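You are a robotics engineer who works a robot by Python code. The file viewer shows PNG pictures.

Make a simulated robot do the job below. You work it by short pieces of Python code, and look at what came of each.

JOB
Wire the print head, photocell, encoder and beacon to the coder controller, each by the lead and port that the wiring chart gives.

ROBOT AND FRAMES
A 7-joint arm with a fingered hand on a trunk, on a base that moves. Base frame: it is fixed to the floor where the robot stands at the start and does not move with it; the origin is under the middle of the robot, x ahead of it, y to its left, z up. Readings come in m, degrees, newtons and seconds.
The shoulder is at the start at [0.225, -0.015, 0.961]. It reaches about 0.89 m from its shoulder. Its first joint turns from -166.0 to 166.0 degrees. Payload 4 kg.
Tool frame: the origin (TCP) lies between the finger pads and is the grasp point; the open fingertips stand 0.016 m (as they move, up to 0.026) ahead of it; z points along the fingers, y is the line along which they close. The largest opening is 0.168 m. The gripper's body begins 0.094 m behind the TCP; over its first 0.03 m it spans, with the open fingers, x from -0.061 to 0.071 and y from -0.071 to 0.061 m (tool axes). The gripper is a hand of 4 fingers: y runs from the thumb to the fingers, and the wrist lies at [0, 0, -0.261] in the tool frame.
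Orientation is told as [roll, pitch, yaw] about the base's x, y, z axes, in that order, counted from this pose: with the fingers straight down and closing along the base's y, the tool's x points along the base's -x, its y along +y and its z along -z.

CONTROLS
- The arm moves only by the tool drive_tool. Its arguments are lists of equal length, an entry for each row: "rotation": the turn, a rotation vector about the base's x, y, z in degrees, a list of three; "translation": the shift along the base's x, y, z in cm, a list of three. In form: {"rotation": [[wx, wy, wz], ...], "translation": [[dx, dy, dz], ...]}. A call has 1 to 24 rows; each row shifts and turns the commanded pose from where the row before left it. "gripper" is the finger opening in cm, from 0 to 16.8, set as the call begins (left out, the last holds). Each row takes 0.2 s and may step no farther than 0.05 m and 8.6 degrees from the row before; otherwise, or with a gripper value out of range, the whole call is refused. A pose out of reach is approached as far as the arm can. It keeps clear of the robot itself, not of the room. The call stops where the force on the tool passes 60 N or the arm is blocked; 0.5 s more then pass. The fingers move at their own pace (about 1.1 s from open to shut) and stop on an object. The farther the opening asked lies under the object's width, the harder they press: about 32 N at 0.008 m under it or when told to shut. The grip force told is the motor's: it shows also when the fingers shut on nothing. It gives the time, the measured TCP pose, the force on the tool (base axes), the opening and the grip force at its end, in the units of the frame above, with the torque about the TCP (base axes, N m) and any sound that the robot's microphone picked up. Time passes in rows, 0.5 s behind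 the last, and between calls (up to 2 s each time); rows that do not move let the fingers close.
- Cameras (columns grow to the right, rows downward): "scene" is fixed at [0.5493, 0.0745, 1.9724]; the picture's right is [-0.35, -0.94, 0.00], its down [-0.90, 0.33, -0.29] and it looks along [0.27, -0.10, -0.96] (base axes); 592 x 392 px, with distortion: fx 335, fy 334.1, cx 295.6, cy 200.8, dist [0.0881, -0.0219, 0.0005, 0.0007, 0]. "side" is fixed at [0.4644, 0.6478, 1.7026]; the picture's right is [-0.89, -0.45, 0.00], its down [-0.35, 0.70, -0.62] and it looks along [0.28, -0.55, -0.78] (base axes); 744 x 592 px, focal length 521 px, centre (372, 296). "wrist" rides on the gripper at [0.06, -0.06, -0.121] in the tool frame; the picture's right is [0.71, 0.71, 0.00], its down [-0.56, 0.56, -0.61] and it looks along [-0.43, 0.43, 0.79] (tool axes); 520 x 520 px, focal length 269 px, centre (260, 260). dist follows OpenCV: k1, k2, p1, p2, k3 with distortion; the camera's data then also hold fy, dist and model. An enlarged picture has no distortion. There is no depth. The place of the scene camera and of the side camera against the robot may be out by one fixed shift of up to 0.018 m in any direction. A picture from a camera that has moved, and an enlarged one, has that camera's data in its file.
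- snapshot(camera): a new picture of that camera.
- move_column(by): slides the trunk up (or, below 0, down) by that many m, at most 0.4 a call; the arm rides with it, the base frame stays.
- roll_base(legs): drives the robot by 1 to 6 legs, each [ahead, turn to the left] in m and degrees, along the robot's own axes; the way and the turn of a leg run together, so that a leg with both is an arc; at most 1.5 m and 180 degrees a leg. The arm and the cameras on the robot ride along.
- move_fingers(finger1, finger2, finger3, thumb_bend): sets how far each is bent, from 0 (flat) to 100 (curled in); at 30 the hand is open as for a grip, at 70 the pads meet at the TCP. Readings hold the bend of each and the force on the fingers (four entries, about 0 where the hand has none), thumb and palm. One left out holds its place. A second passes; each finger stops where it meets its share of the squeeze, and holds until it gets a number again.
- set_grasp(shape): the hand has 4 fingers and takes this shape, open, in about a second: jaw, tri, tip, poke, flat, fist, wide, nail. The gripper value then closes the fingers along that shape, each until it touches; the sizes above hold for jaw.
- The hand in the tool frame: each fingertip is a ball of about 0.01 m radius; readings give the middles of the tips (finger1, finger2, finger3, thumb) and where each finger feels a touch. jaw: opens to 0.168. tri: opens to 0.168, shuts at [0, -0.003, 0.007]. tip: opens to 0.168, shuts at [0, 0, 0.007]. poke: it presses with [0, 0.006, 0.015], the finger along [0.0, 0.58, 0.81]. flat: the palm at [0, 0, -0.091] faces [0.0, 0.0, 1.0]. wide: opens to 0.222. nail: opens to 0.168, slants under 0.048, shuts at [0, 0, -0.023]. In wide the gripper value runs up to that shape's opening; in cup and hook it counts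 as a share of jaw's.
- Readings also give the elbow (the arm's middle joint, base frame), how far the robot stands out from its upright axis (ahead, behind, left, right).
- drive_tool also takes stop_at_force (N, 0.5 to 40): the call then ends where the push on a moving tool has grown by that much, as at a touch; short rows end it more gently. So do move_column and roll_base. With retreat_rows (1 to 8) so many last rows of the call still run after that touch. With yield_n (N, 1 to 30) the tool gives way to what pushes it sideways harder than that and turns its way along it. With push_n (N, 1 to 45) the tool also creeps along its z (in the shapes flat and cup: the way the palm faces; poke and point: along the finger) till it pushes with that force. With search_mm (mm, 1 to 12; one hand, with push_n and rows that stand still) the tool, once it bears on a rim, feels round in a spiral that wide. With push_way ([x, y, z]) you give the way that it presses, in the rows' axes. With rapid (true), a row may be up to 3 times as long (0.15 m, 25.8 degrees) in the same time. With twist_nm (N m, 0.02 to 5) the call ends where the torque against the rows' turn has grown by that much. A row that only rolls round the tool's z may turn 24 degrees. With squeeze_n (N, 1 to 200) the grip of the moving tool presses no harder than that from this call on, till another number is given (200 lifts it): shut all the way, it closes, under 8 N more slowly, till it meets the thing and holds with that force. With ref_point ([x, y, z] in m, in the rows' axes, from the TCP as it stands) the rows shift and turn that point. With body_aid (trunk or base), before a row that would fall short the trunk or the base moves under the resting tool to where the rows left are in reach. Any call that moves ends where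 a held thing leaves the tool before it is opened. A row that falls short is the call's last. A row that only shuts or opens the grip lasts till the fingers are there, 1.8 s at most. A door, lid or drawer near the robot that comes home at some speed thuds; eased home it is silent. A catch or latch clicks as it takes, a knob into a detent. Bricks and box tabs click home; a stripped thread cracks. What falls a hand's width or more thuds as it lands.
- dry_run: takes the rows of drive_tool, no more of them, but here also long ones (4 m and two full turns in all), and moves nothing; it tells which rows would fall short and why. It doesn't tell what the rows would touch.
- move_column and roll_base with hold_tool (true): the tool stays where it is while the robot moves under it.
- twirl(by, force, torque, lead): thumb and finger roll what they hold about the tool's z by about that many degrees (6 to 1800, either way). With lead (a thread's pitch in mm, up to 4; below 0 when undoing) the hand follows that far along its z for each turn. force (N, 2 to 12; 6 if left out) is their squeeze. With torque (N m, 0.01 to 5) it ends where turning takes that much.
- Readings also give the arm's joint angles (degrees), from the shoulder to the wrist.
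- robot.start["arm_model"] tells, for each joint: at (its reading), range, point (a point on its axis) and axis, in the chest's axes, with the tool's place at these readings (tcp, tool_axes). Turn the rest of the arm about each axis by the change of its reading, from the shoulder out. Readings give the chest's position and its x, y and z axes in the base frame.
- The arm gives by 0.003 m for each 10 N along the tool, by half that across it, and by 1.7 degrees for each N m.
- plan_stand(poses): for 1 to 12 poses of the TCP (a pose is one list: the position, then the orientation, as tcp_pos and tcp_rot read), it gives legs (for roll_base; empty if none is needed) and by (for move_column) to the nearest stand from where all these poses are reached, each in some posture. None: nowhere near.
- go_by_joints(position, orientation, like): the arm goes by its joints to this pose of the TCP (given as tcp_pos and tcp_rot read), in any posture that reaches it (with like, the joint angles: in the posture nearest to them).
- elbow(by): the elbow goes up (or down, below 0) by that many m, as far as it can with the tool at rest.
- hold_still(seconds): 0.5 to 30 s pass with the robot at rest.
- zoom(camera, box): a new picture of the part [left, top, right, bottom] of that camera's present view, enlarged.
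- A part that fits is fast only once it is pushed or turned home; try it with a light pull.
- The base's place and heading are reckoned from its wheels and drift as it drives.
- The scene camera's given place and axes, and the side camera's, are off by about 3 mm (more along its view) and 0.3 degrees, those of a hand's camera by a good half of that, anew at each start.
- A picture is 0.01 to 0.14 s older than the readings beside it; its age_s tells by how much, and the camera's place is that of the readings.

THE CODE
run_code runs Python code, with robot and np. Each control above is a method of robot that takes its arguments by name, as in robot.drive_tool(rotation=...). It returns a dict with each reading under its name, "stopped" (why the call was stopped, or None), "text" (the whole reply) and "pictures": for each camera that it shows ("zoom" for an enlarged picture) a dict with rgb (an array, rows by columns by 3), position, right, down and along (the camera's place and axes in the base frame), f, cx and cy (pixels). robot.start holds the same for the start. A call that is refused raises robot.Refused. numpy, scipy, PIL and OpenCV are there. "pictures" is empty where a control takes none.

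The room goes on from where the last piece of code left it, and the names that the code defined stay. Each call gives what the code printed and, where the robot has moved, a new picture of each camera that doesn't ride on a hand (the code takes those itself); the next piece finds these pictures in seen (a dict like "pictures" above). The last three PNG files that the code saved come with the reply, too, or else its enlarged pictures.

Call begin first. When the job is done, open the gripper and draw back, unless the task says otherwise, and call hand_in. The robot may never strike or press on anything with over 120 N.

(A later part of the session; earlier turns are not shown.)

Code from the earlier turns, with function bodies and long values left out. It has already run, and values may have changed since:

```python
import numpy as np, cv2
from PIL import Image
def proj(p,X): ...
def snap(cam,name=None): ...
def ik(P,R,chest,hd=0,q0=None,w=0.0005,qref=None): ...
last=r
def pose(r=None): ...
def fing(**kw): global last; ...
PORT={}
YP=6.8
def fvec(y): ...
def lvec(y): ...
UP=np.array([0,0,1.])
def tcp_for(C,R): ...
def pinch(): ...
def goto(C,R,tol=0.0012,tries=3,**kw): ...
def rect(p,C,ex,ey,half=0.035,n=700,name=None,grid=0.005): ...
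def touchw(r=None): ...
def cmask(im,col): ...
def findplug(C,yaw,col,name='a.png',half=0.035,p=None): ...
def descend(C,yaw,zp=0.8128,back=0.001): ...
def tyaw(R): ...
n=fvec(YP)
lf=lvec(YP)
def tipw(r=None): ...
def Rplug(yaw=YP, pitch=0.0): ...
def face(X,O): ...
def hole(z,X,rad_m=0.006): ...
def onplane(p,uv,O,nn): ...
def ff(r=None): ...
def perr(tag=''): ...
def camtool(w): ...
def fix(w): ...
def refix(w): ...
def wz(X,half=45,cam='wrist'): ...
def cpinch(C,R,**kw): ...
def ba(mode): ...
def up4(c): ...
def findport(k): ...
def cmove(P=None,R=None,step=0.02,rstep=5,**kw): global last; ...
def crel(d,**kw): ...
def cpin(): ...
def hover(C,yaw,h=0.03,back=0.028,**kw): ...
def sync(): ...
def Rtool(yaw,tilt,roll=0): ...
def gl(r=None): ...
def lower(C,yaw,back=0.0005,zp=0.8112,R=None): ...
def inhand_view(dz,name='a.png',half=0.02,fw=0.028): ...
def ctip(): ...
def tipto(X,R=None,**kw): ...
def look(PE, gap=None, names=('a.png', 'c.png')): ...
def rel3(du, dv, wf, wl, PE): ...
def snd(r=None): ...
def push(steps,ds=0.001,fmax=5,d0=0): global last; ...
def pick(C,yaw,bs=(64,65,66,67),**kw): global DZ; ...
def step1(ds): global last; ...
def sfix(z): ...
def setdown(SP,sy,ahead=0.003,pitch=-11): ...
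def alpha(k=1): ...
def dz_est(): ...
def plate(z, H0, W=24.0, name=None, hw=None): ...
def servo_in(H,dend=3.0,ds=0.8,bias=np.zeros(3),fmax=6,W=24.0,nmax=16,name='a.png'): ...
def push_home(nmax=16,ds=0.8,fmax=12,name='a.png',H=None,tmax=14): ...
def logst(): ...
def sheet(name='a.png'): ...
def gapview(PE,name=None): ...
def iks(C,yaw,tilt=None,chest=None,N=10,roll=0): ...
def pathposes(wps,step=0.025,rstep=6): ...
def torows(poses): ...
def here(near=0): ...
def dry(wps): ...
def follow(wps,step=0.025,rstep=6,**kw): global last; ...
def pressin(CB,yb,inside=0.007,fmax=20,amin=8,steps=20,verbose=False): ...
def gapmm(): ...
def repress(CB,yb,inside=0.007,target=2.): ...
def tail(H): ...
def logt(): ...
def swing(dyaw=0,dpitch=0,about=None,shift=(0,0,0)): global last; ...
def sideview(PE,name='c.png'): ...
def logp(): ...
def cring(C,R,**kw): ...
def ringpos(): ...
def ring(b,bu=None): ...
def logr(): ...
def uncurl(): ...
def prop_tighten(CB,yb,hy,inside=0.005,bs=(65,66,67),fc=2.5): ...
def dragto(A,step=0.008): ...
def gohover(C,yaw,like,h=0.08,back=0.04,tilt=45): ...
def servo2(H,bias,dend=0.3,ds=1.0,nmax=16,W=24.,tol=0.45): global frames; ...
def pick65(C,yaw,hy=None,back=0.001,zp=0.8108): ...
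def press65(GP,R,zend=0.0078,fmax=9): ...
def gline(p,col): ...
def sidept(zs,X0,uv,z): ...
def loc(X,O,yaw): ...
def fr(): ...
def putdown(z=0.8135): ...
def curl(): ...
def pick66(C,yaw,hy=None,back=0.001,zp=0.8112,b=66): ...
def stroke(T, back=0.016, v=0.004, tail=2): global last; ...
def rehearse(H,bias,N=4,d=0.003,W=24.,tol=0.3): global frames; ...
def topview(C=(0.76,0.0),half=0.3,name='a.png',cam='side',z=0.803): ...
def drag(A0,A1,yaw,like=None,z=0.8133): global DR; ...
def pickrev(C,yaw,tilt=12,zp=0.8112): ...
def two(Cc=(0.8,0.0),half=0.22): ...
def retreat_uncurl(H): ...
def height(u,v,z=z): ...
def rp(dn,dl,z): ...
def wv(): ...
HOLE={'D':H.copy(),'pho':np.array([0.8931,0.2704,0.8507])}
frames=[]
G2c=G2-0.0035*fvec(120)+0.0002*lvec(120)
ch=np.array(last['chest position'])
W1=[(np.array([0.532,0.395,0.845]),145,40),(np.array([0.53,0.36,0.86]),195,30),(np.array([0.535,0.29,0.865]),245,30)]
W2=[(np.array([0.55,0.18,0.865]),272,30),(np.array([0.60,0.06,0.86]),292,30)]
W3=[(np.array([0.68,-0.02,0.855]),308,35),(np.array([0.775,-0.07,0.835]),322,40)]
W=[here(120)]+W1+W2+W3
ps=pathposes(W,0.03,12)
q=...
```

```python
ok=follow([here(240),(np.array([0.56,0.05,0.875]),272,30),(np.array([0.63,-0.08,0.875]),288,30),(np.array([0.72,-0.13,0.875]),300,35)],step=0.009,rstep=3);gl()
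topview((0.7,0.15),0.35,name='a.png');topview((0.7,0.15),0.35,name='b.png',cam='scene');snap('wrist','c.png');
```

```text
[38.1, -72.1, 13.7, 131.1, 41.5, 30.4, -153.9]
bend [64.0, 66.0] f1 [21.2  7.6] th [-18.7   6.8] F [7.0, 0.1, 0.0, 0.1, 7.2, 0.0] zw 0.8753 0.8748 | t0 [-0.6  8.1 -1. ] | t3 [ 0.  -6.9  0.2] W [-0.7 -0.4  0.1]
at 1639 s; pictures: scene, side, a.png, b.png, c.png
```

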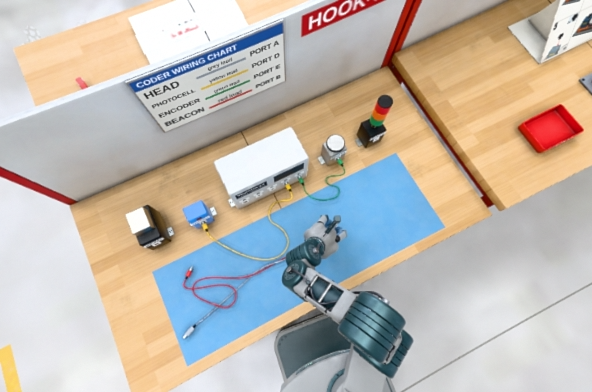

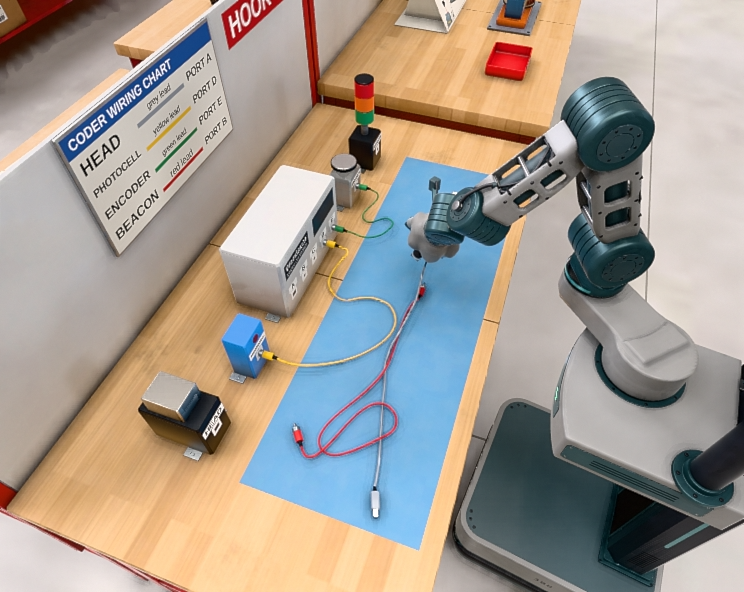

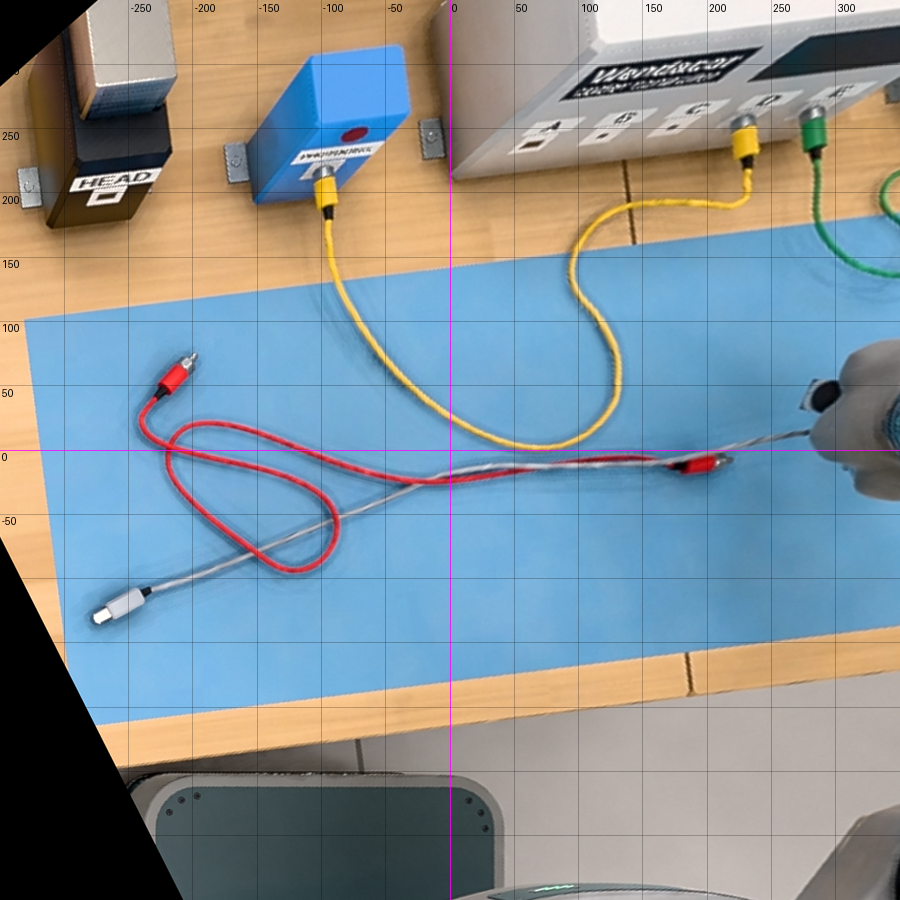

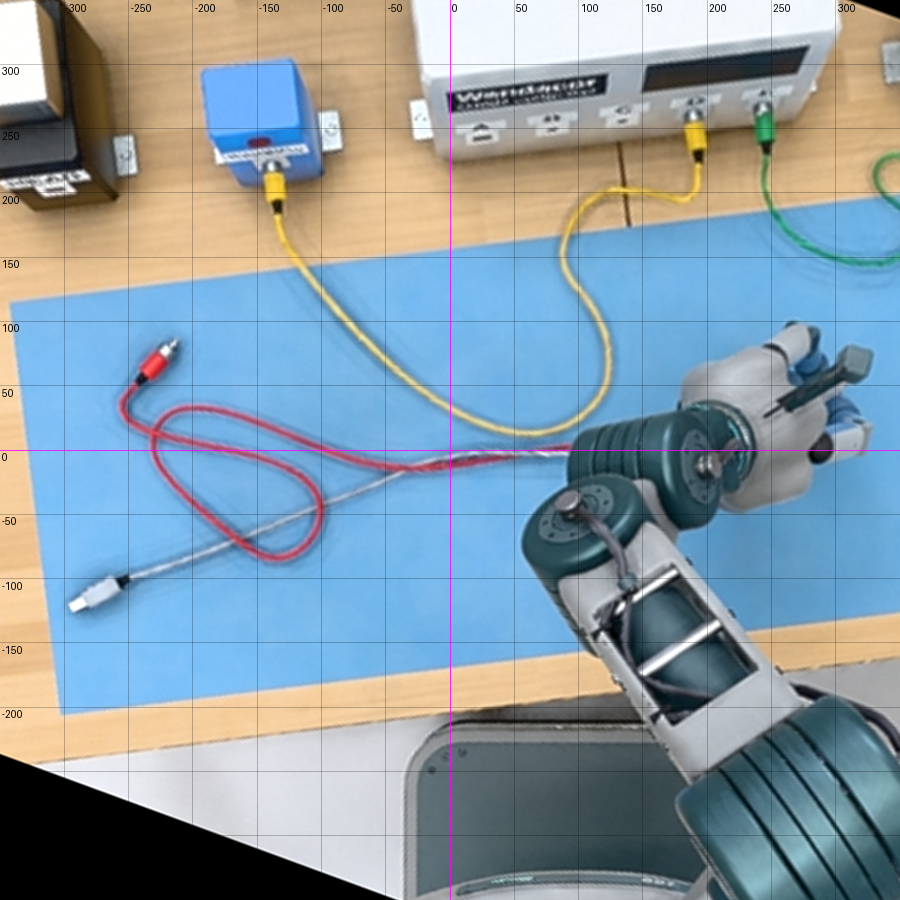

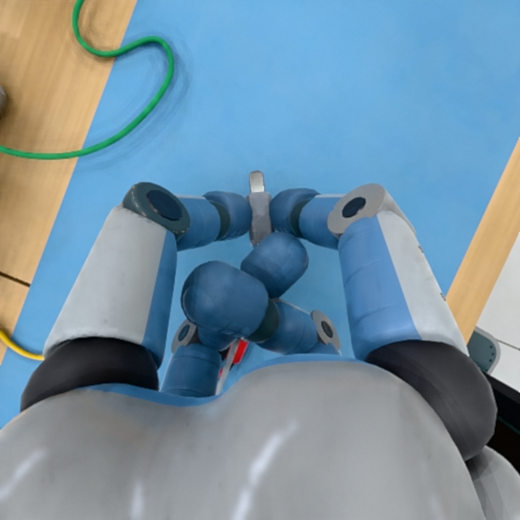

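```python
ok=follow([here(300),(np.array([0.775,-0.095,0.86]),315,38),(np.array([0.79,-0.07,0.83]),322,42)],step=0.008,rstep=3);gl()
putdown(0.8135);crel([0,0,0.05])
topview((0.7,0.15),0.35,name='a.png');snap('wrist','c.png');print(last['joint angles'])
```

```text
[34.8, -73.2, 27.8, 129.4, 40.9, 8.0, -160.2]
bend [64.0, 66.0] f1 [21.2  7.6] th [-18.7   6.8] F [7.1, 0.0, 0.0, 0.1, 7.3, 0.1] zw 0.8305 0.8297 | t0 [ 0.5  7.4 -1. ] | t3 [ 0.  -7.   0.5] W [-0.3  0.3  0.4]
[33.9, -72.7, 15.6, 130.0, 42.7, 16.9, -167.9]
at 1647 s; pictures: scene, side, a.png, c.png
```

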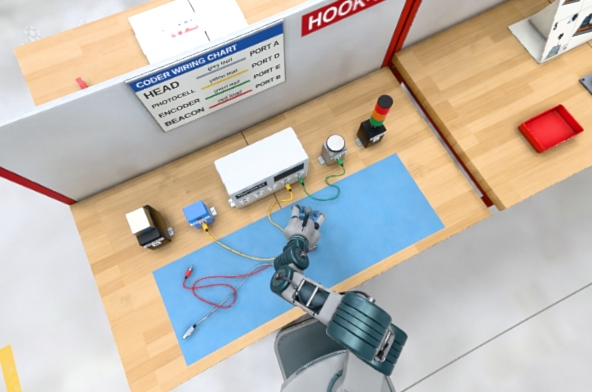

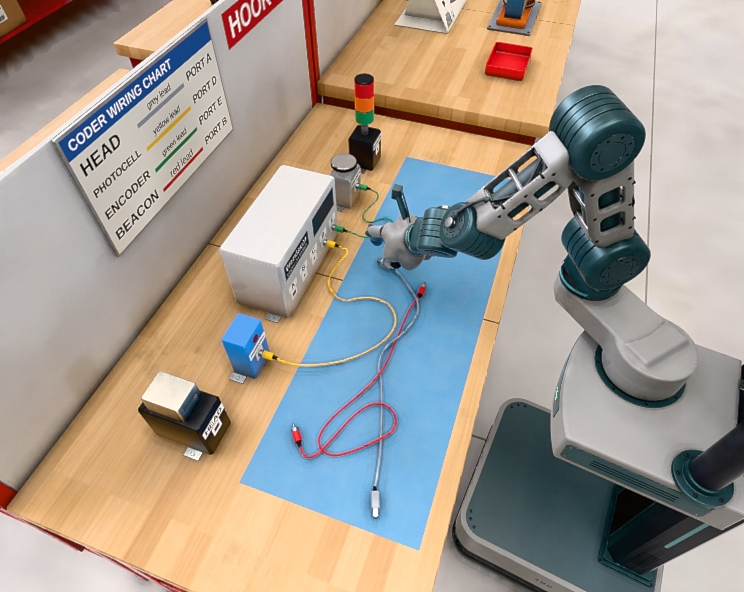

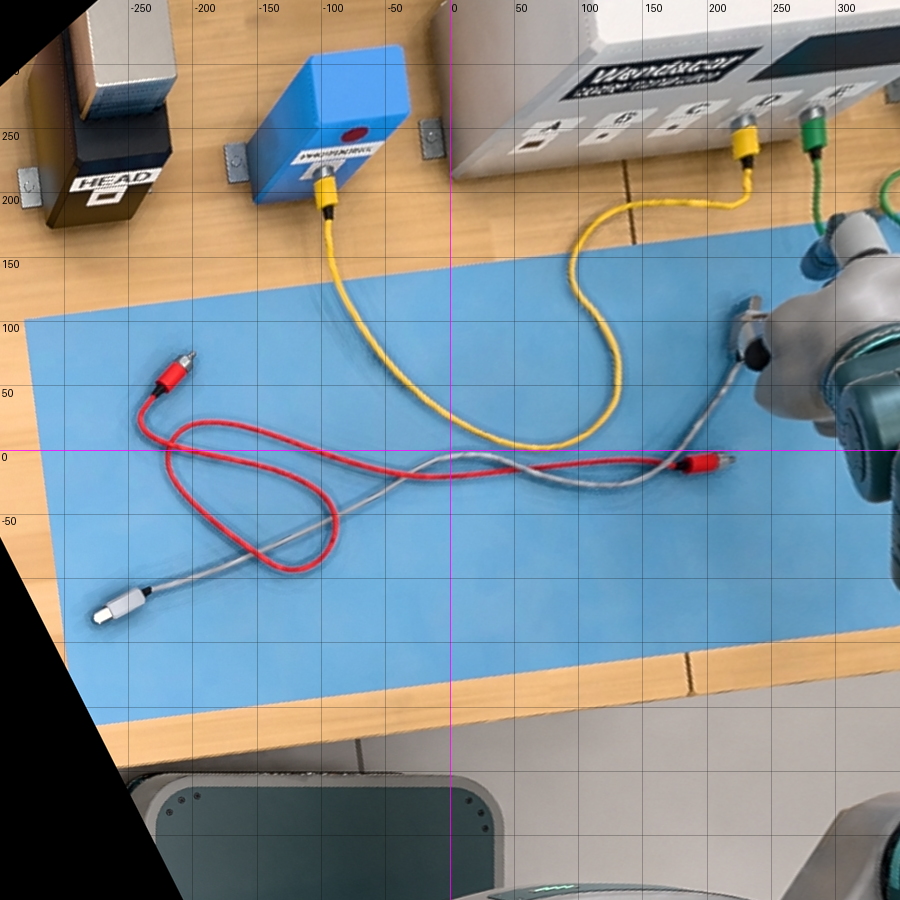

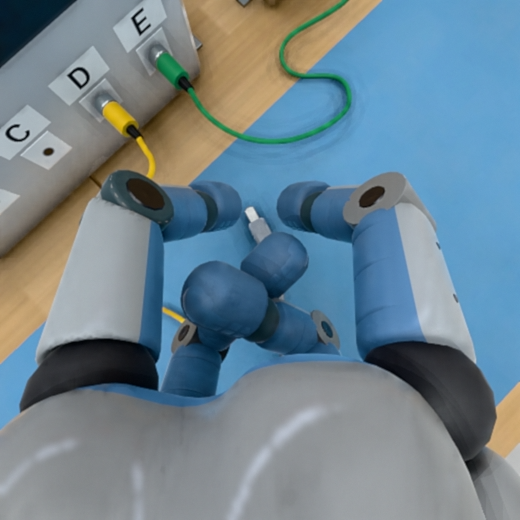

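```python
crel([-0.02,0,0.08])
G2=np.array([0.785,-0.072,0.809])
gohover(G2,-10,[-25,60,25,125,-25,0,110],h=0.12,back=0.04)
hover(G2,-10,h=0.04,back=0.022,step=0.012)
def boxview(G,yaw,name='a.png',half=0.035):
    z=wz(G,75);rect(z,G,-lvec(yaw),fvec(yaw),half=half,name=name);return z
boxview(G2,-10);snap('wrist','b.png');print(last['joint angles'])
```

```text
[-46.5, 92.4, -1.1, 141.3, -24.5, 0.8, 108.0] None
[-54.0, 96.8, 20.9, 134.6, -23.3, -14.2, 104.2]
at 1655 s; pictures: scene, side, a.png, b.png
```

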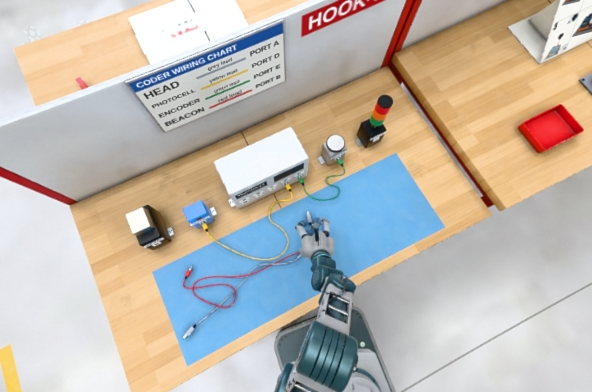

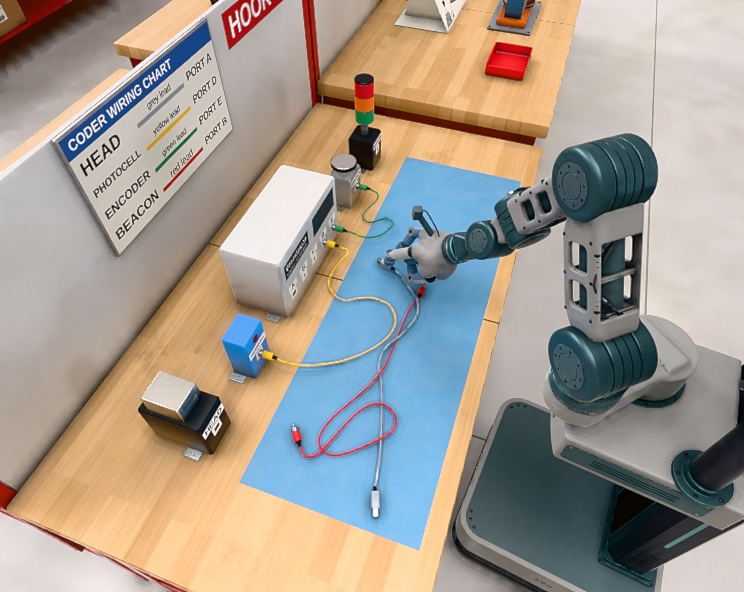

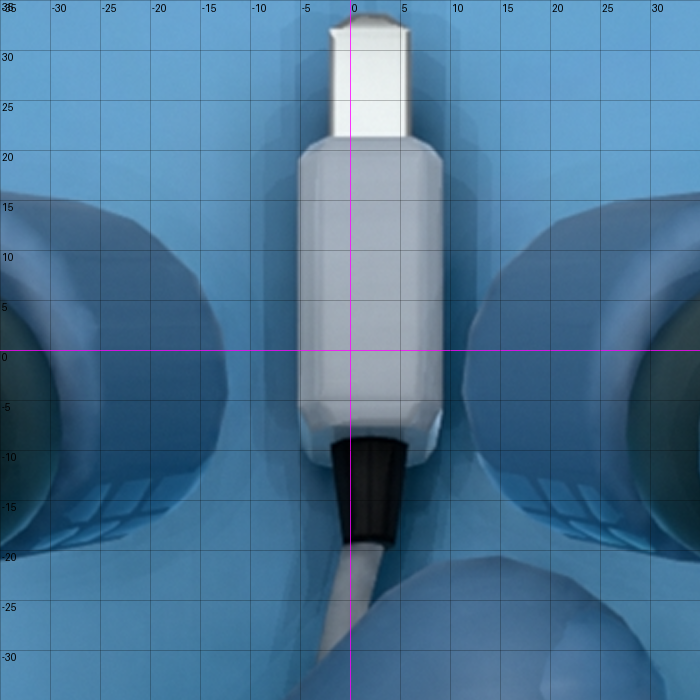

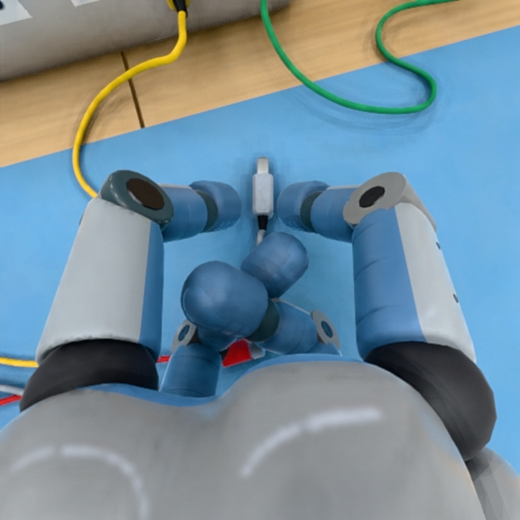

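```python
yaw=-10;G2=G2+0.0053*fvec(yaw)-0.002*lvec(yaw)
def tipover(G,yaw,side=1,push=0.013):
    fing(**({'thumb_bend':54} if side>0 else {'finger1':54}))
    R=Rtool(yaw,45);P=np.array([G[0],G[1],0.8135])
    cpinch(P+[0,0,0.02],R,step=0.008);cpinch(P,R,step=0.003);gl()
    global frames;frames=[]
    k=4
    for i in range(1,k+1):
        cpinch(P+side*lvec(yaw)*(0.003+push*i/k),R,step=0.002);gl();frames.append(cv2.resize(wz(cpin(),70)['rgb'],(260,260)))
    cpinch(P+side*lvec(yaw)*(push-0.004)+[0,0,0.004],R,step=0.003)
    cpinch(P+side*lvec(yaw)*0.016-0.022*fvec(yaw)+[0,0,0.035],R,step=0.008)
    fing(finger1=62,thumb_bend=62);sheet('b.png')
tipover(G2,yaw)
G2=G2+0.016*lvec(yaw);G2[2]=0.807
boxview(G2,yaw);
```

```text
bend [62.0, 54.0] f1 [27.5  7.1] th [-42.8   6.7] F [0.0, 0.0, 0.0, 0.0, 0.1, 0.1] zw 0.8160 0.8238 W [-0.6 -0.9 -0. ]
bend [62.0, 54.0] f1 [27.5  7.1] th [-42.8   6.7] F [0.0, 0.0, 0.1, 0.1, 0.1, 0.1] zw 0.8177 0.8255 W [ 0.4 -0.6  0.1]
bend [62.0, 54.0] f1 [27.5  7.1] th [-42.8   6.7] F [0.1, 0.0, 0.0, 0.0, 0.0, 0.0] zw 0.8173 0.8251 W [ 0.2  0.2 -1. ]
bend [62.0, 54.0] f1 [27.5  7.1] th [-42.8   6.7] F [0.0, 0.1, 0.0, 0.0, 0.0, 0.0] zw 0.8159 0.8237 W [-0.1 -0.9 -0.3]
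bend [62.0, 54.0] f1 [27.5  7.1] th [-42.8   6.7] F [0.1, 0.0, 0.0, 0.0, 0.0, 0.1] zw 0.8161 0.8240 W [-0.1 -0.2  0.2]
at 1666 s; pictures: scene, side, b.png, a.png
```

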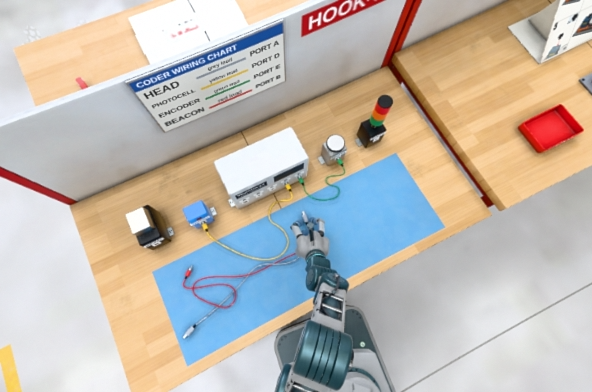

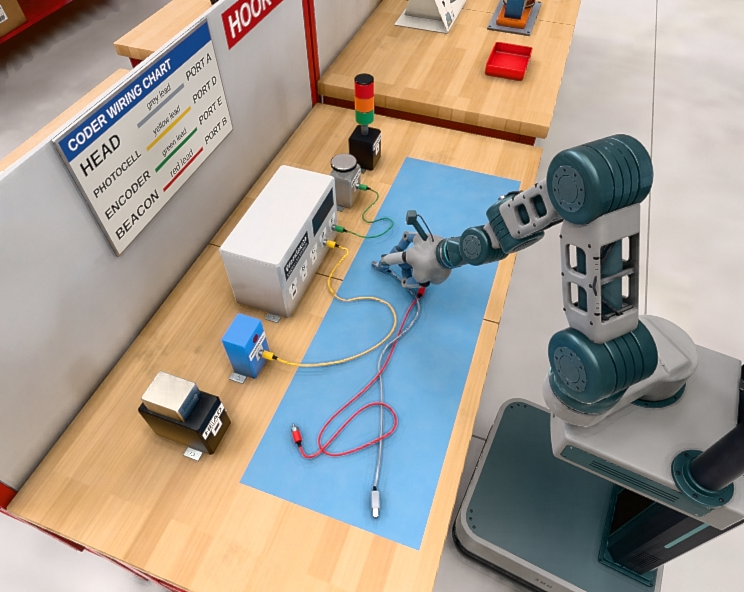

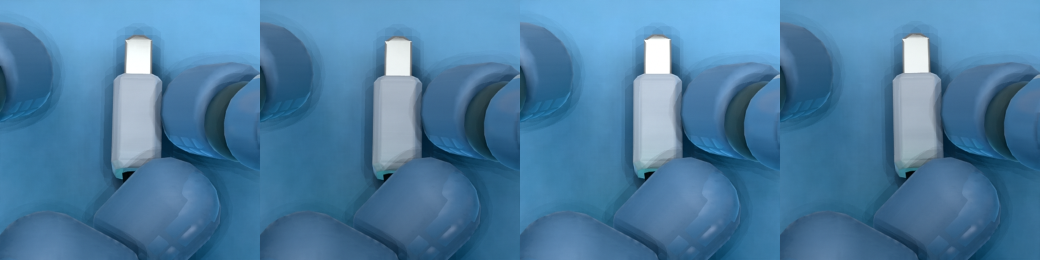

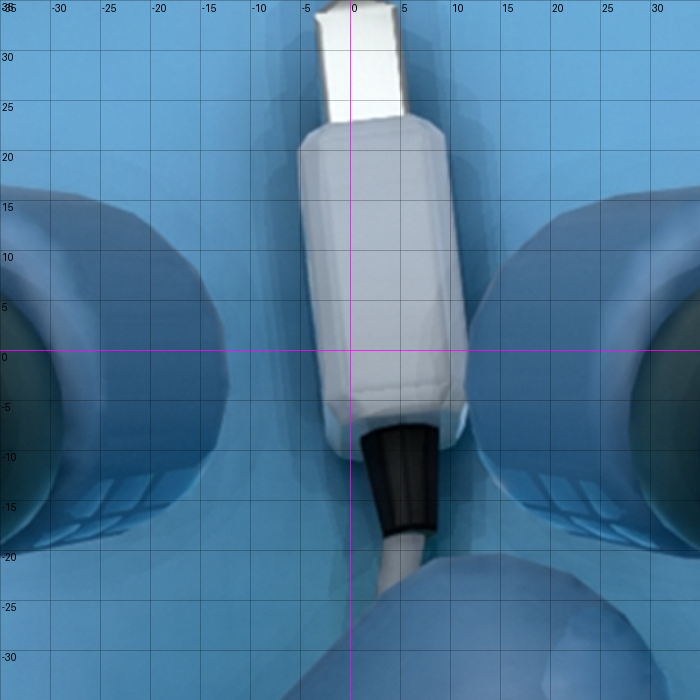

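```python
G2=G2+0.0065*fvec(yaw)-0.0032*lvec(yaw);yaw=-5
def tipover(G,yaw,side=1,path=((3,0),(6,2),(9,4.5),(12,6.5),(16,8),(20,8.5)),z0=0.8115):
    fing(**({'thumb_bend':54} if side>0 else {'finger1':54}))
    R=Rtool(yaw,45);P=np.array([G[0],G[1],z0])
    cpinch(P+[0,0,0.02],R,step=0.008);cpinch(P,R,step=0.003);gl()
    global frames;frames=[]
    for a,b in path:
        cpinch(P+side*lvec(yaw)*a*0.001+UP*b*0.001,R,step=0.002);frames.append(cv2.resize(wz(cpin(),70)['rgb'],(260,260)))
    crel([0,0,0.01],step=0.004);frames.append(cv2.resize(wz(cpin(),70)['rgb'],(260,260)))
    cpinch(P+side*lvec(yaw)*0.016-0.022*fvec(yaw)+[0,0,0.037],R,step=0.008)
    fing(finger1=62,thumb_bend=62);sheet('b.png')
tipover(G2,yaw)
G2=G2+0.016*lvec(yaw);G2[2]=0.807
boxview(G2,yaw);
```

```text
bend [62.0, 54.0] f1 [27.5  7.1] th [-44.1   6.9] F [0.0, 0.1, 0.1, 0.0, 0.1, 0.0] zw 0.8134 0.8217 W [-0.5  0.6  0.6]
at 1678 s; pictures: scene, side, b.png, a.png
```

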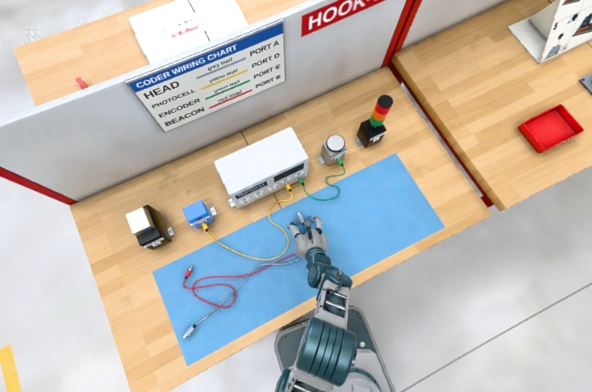

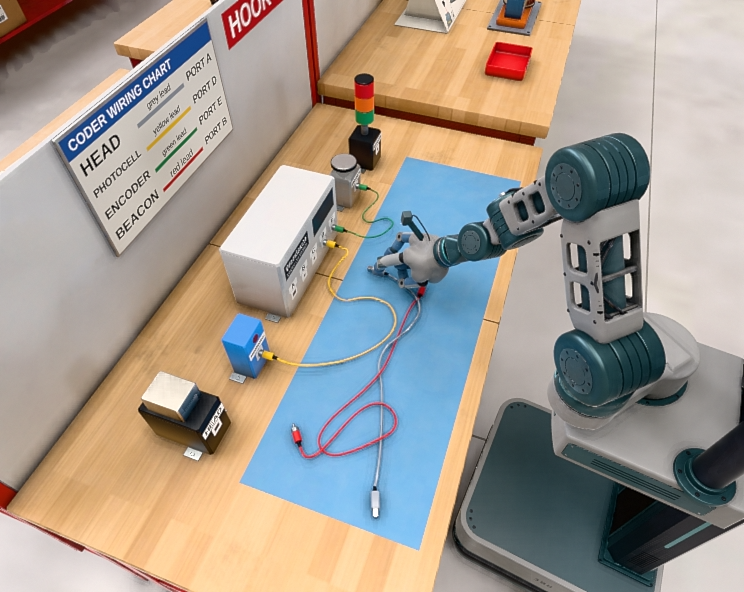

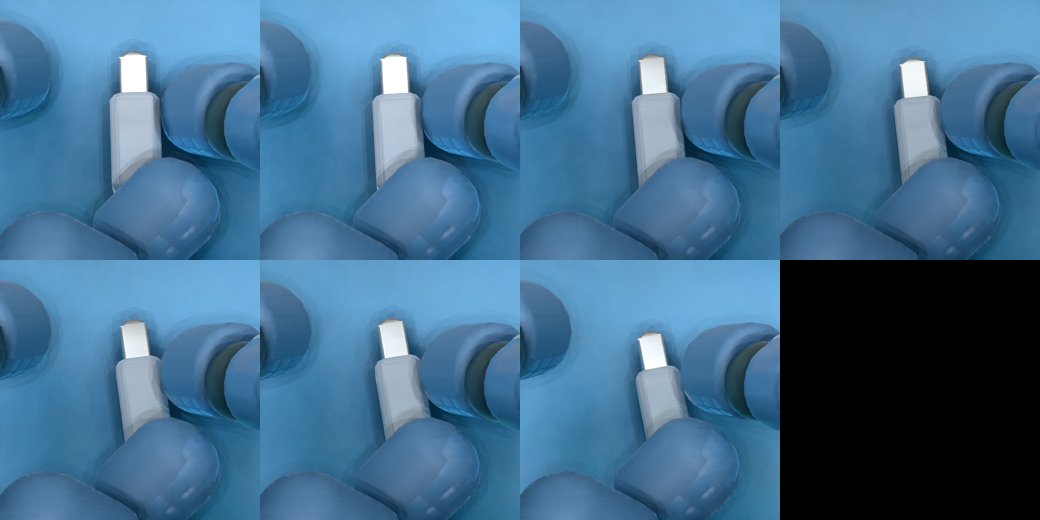

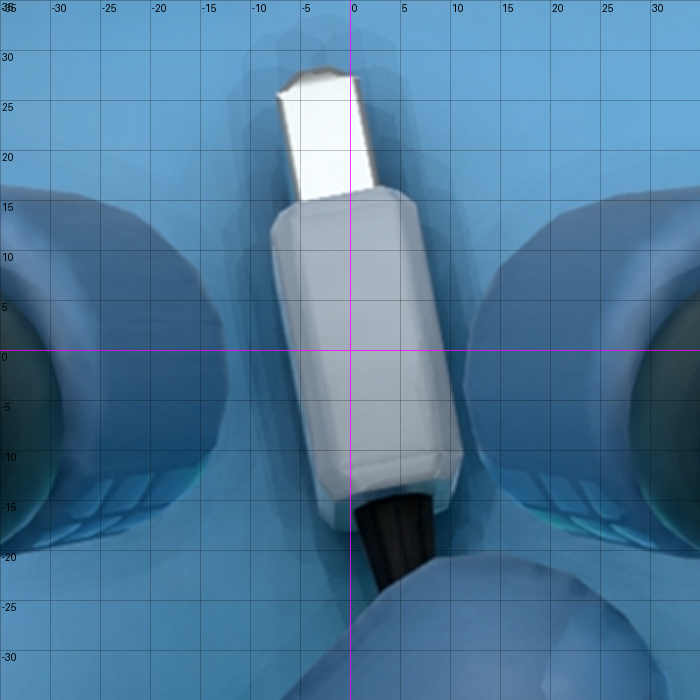

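```python
G2=G2-0.0012*lvec(yaw);yaw=6.0
# side look at the plug's tip
p=wz(G2,49,'side');a=proj(sfix(p),G2);x0,y0=int(a[0])-100,int(a[1])-90
crel([-0.03,-0.0,0.05])
PE=PORT['A']
cring(PE-0.075*n+0.02*UP,Rtool(YP,65),step=0.015)
z=wz(PE,43);rect(z,PE,-lf,UP,half=0.0175,name='a.png',grid=0.0025)
p=wz(G2,49,'side');a=proj(sfix(p),G2);x0,y0=int(a[0])-100,int(a[1])-75
Image.fromarray(p['rgb']).crop((x0,y0,x0+200,y0+150)).resize((1000,750),Image.BICUBIC).save('b.png')
p=wz(G1:=np.array([0.58,0.41,0.809]),49,'side');a=proj(sfix(p),G1);x0,y0=int(a[0])-100,int(a[1])-100
Image.fromarray(p['rgb']).crop((x0,y0,x0+200,y0+240)).resize((750,900),Image.BICUBIC).save('c.png')
```

```text
at 1682 s; pictures: scene, side, a.png, b.png, c.png
```

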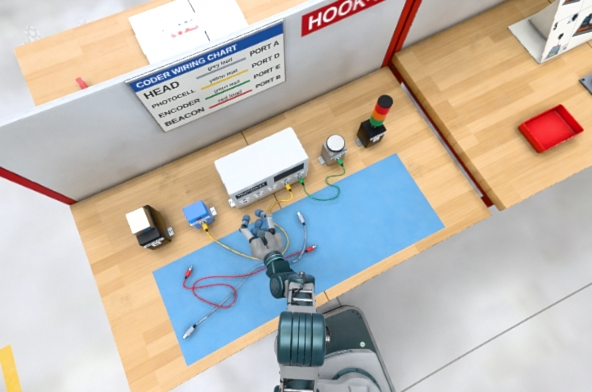

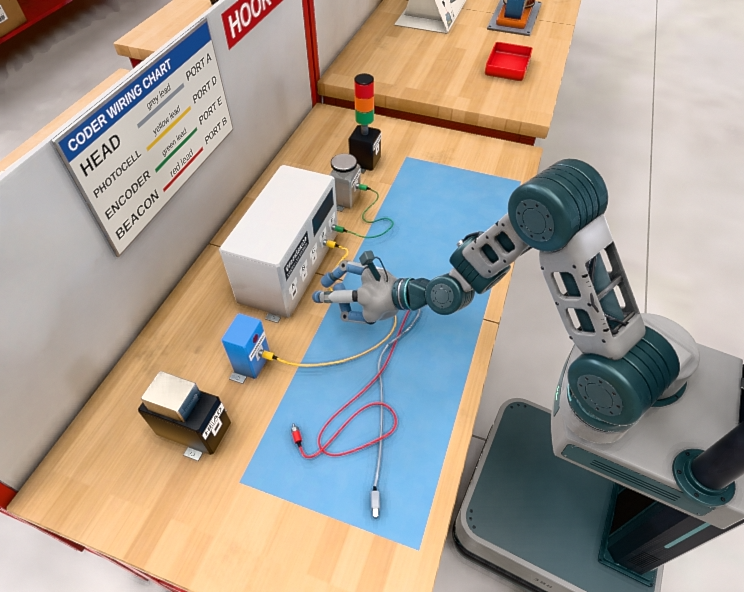

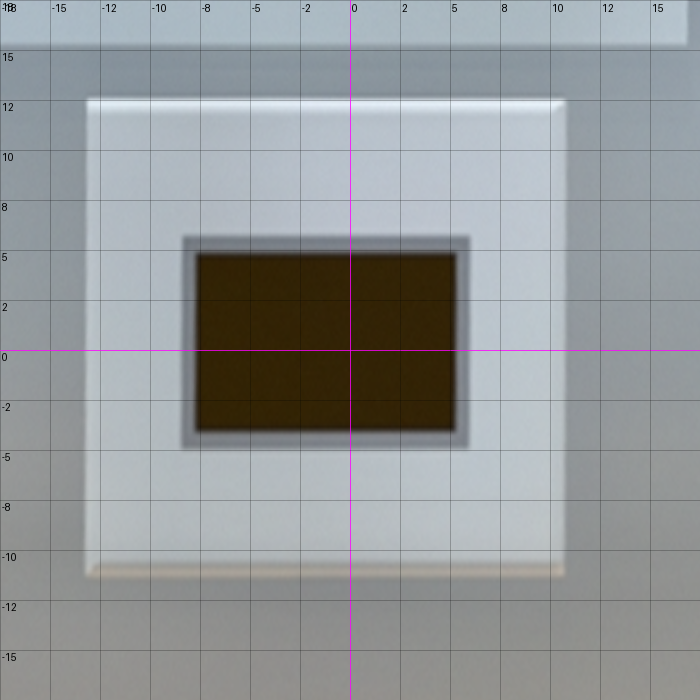

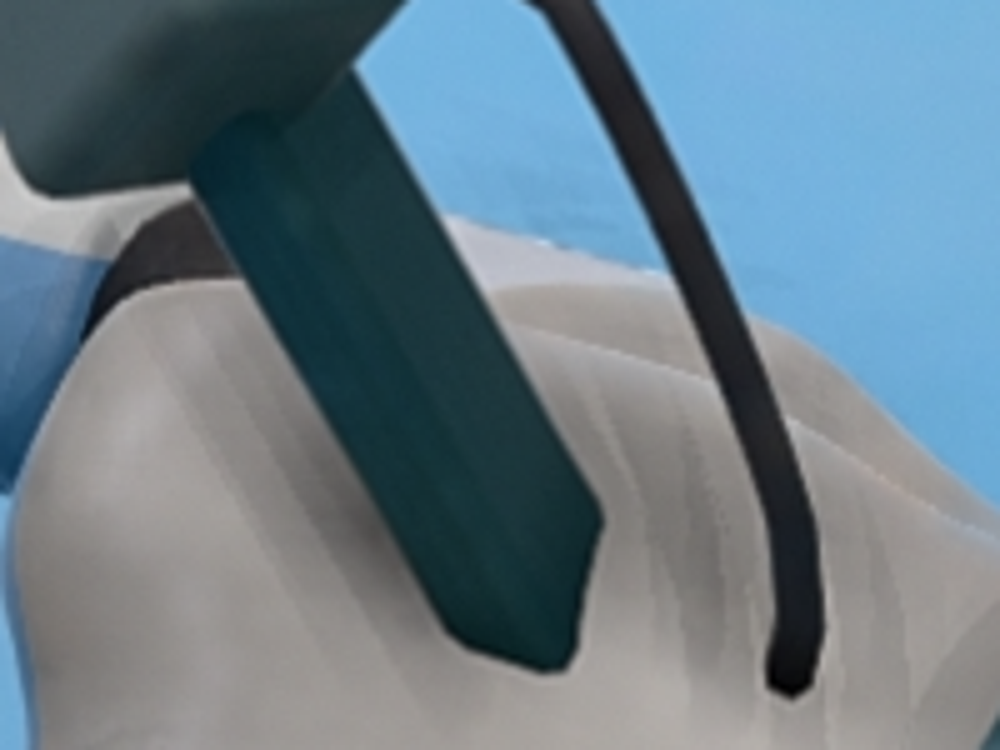

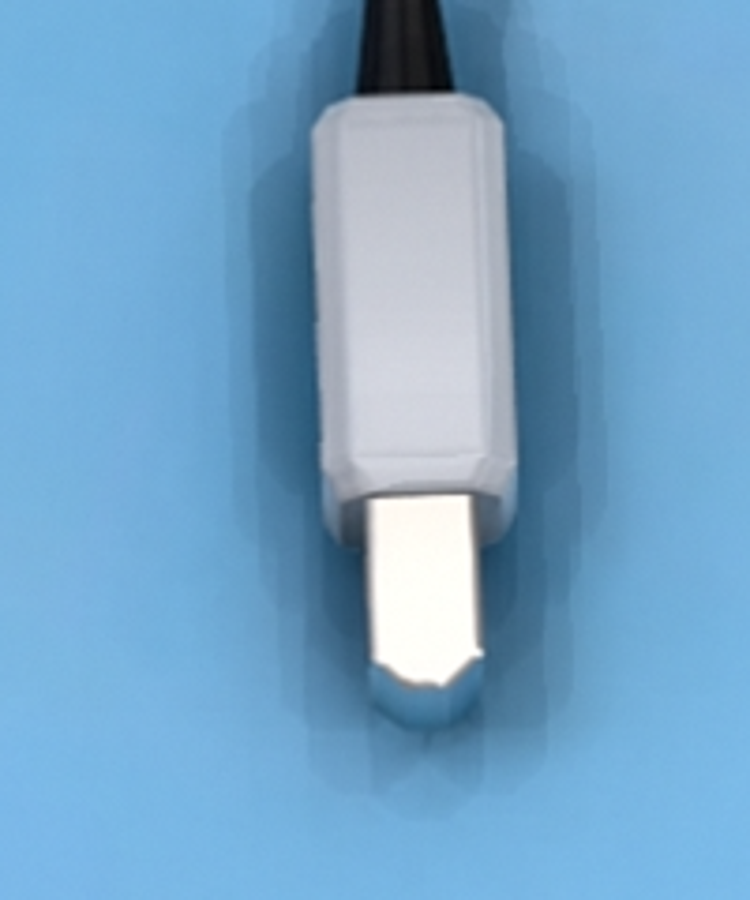

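```python
HOLE['A']=PORT['A']+0.00125*lf+0.0005*UP
crel(-0.04*n+0.02*UP)
hover(G2,yaw,h=0.04,back=0.022,step=0.015)
boxview(G2,yaw);
```

```text
at 1686 s; pictures: scene, side, a.png
```

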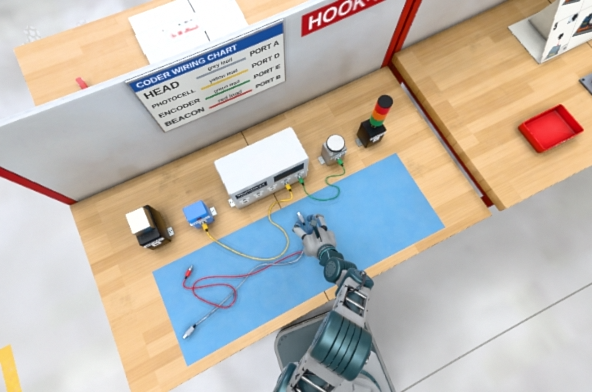

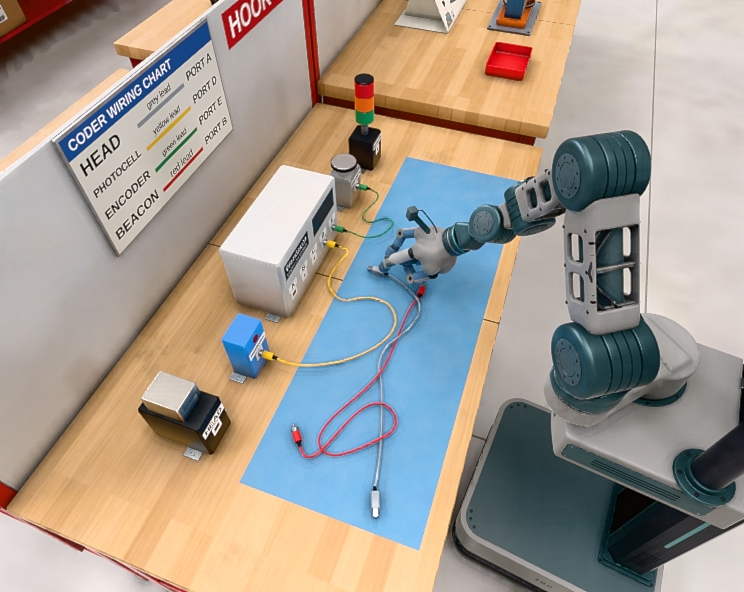

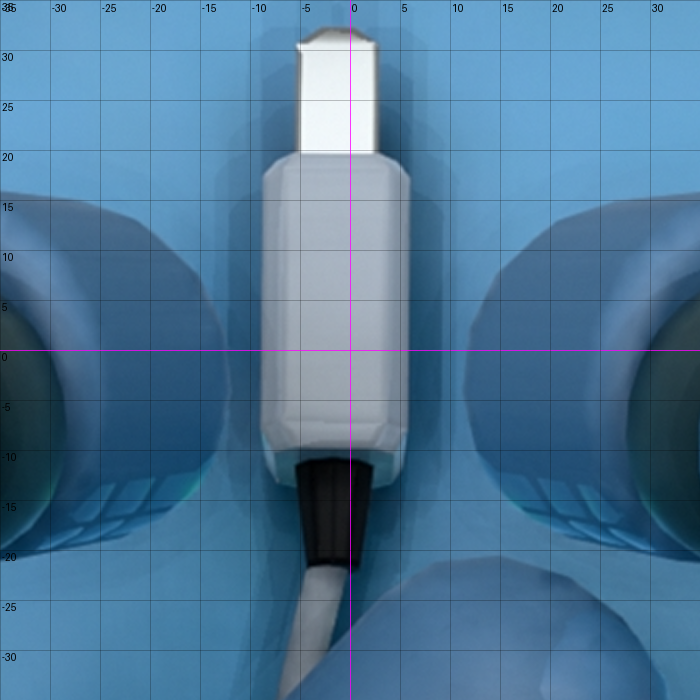

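```python
G2=G2+0.003*fvec(yaw)+0.0015*lvec(yaw);yaw=5.5
def rollover(G,yaw,side=1,s=0.0025,Fn=1.2,travel=((4,0),(8,-0.3),(12,-0.8),(16,-1.6),(20,-2.8))):
    global frames
    fing(**({'thumb_bend':54} if side>0 else {'finger1':54}));k=0 if side>0 else 4
    R=Rtool(yaw,45);P=np.array([G[0],G[1],0.832])+side*(0.0185+s)*lvec(yaw)-0.0032*fvec(yaw)
    cpinch(P+[0,0,0.01],R,step=0.008);cpinch(P,R,step=0.003)
    for i in range(14):
        step1(np.array([0,0,-0.0008]))
        if last['finger forces'][k]>Fn: break
    gl();frames=[cv2.resize(wz(cpin(),70)['rgb'],(260,260))]
    if last['finger forces'][k]<=Fn: print('no touch');return
    P=cpin()
    for a,b in travel:
        cpinch(P+side*lvec(yaw)*a*0.001+UP*b*0.001,R,step=0.002);gl();frames.append(cv2.resize(wz(cpin(),70)['rgb'],(260,260)))
    crel([0,0,0.008],step=0.004);frames.append(cv2.resize(wz(cpin(),70)['rgb'],(260,260)))
    cpinch(np.array([G[0],G[1],0.848])+side*lvec(yaw)*0.016-0.022*fvec(yaw),R,step=0.008)
    fing(finger1=62,thumb_bend=62);sheet('b.png')
rollover(G2,yaw)
G2=G2+0.016*lvec(yaw);G2[2]=0.807
boxview(G2,yaw);
```

```text
bend [62.0, 54.0] f1 [27.7  6.1] th [-44.5   7.4] F [3.3, 0.0, 0.0, 0.0, 0.0, 0.0] zw 0.8278 0.8353 | t0 [  5.1  -4.6 -10.8] W [ 1.  -0.3  3.4]
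bend [61.0, 54.0] f1 [29.4  5.2] th [-44.5   7.4] F [1.7, 0.1, 0.0, 0.0, 0.1, 0.0] zw 0.8281 0.8339 | t0 [  5.4  -4.5 -10.8] W [ 0.5 -0.2  2.3]
bend [60.0, 54.0] f1 [29.7  6.8] th [-44.5   7.4] F [0.9, 0.0, 0.1, 0.1, 0.1, 0.0] zw 0.8265 0.8335 | t0 [ 4.7 -5.7 -9.5] W [ 0.8 -0.5  0.6]
bend [62.0, 54.0] f1 [26.9  6.2] th [-42.6   7.1] F [3.0, 0.1, 0.1, 0.0, 0.1, 0.0] zw 0.8268 0.8341 | t0 [  6.4  -5.  -10.1] W [-1.4  0.7  3.3]
bend [63.0, 54.0] f1 [24.4  5.3] th [-44.1   7. ] F [0.1, 0.0, 0.1, 0.0, 0.1, 0.1] zw 0.8234 0.8324 W [ 0.1 -0.2  0.6]
bend [62.0, 54.0] f1 [25.1  5.6] th [-44.1   7. ] F [0.0, 0.0, 0.0, 0.0, 0.0, 0.0] zw 0.8222 0.8310 W [ 0.5 -1.3  0.4]
at 1710 s; pictures: scene, side, b.png, a.png
```

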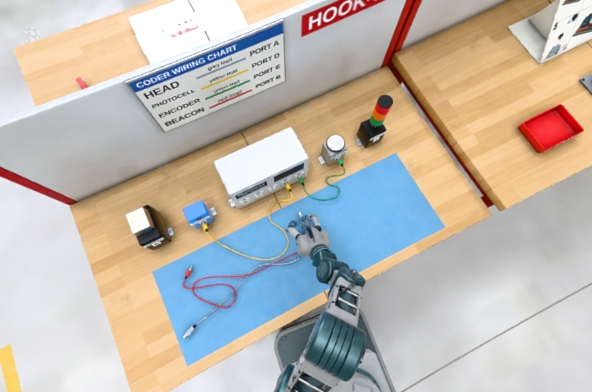

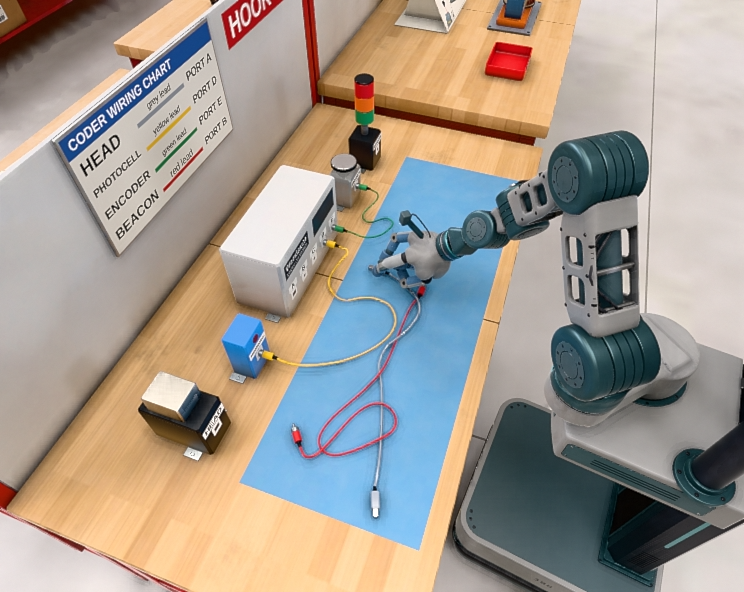

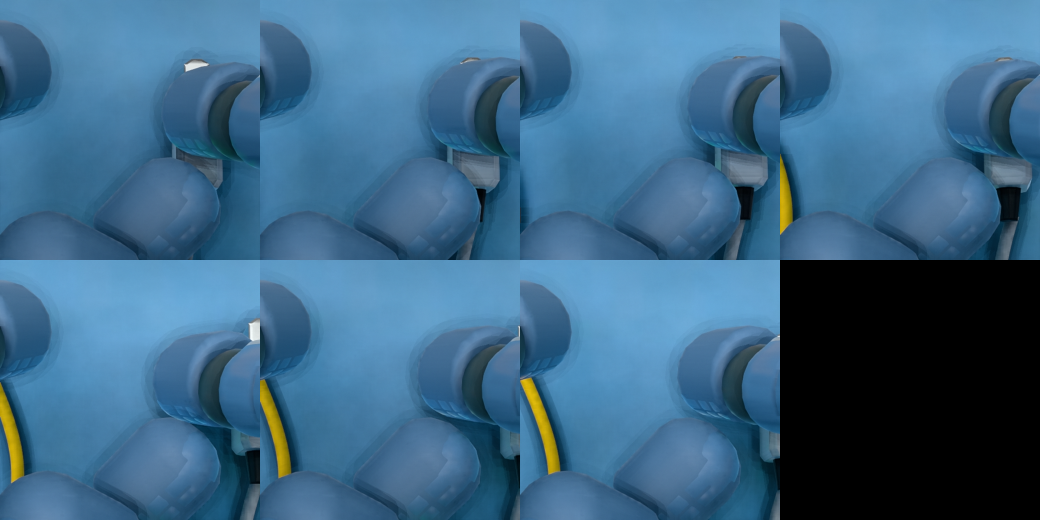

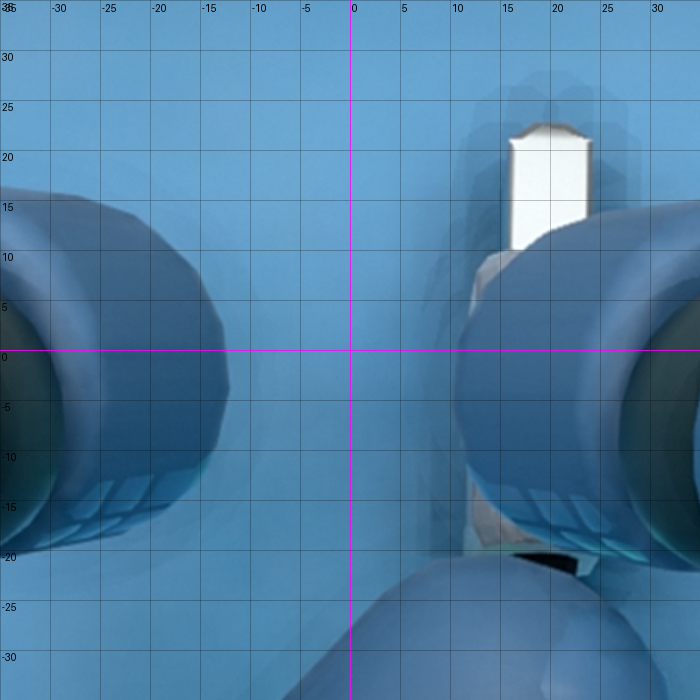

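```python
G2=G2-0.0065*fvec(yaw)-0.0198*lvec(yaw);G2[2]=0.809;yaw=5.5
crel([0,0,0.04])
follow([here(),(G2+[0,-0.03,0.06],yaw+90,50)],step=0.02,rstep=6)
cpinch(G2+[0,0,0.04]-0.022*fvec(yaw+90),Rtool(yaw+90,50),step=0.008);cmove()
fing(finger1=56,thumb_bend=54)
boxview(G2,yaw+90);snap('wrist','b.png');
```

```text
[34.0, 1.8, 61.0, 67.4, -83.7, 50.7, 80.6]
at 1717 s; pictures: scene, side, a.png, b.png
```

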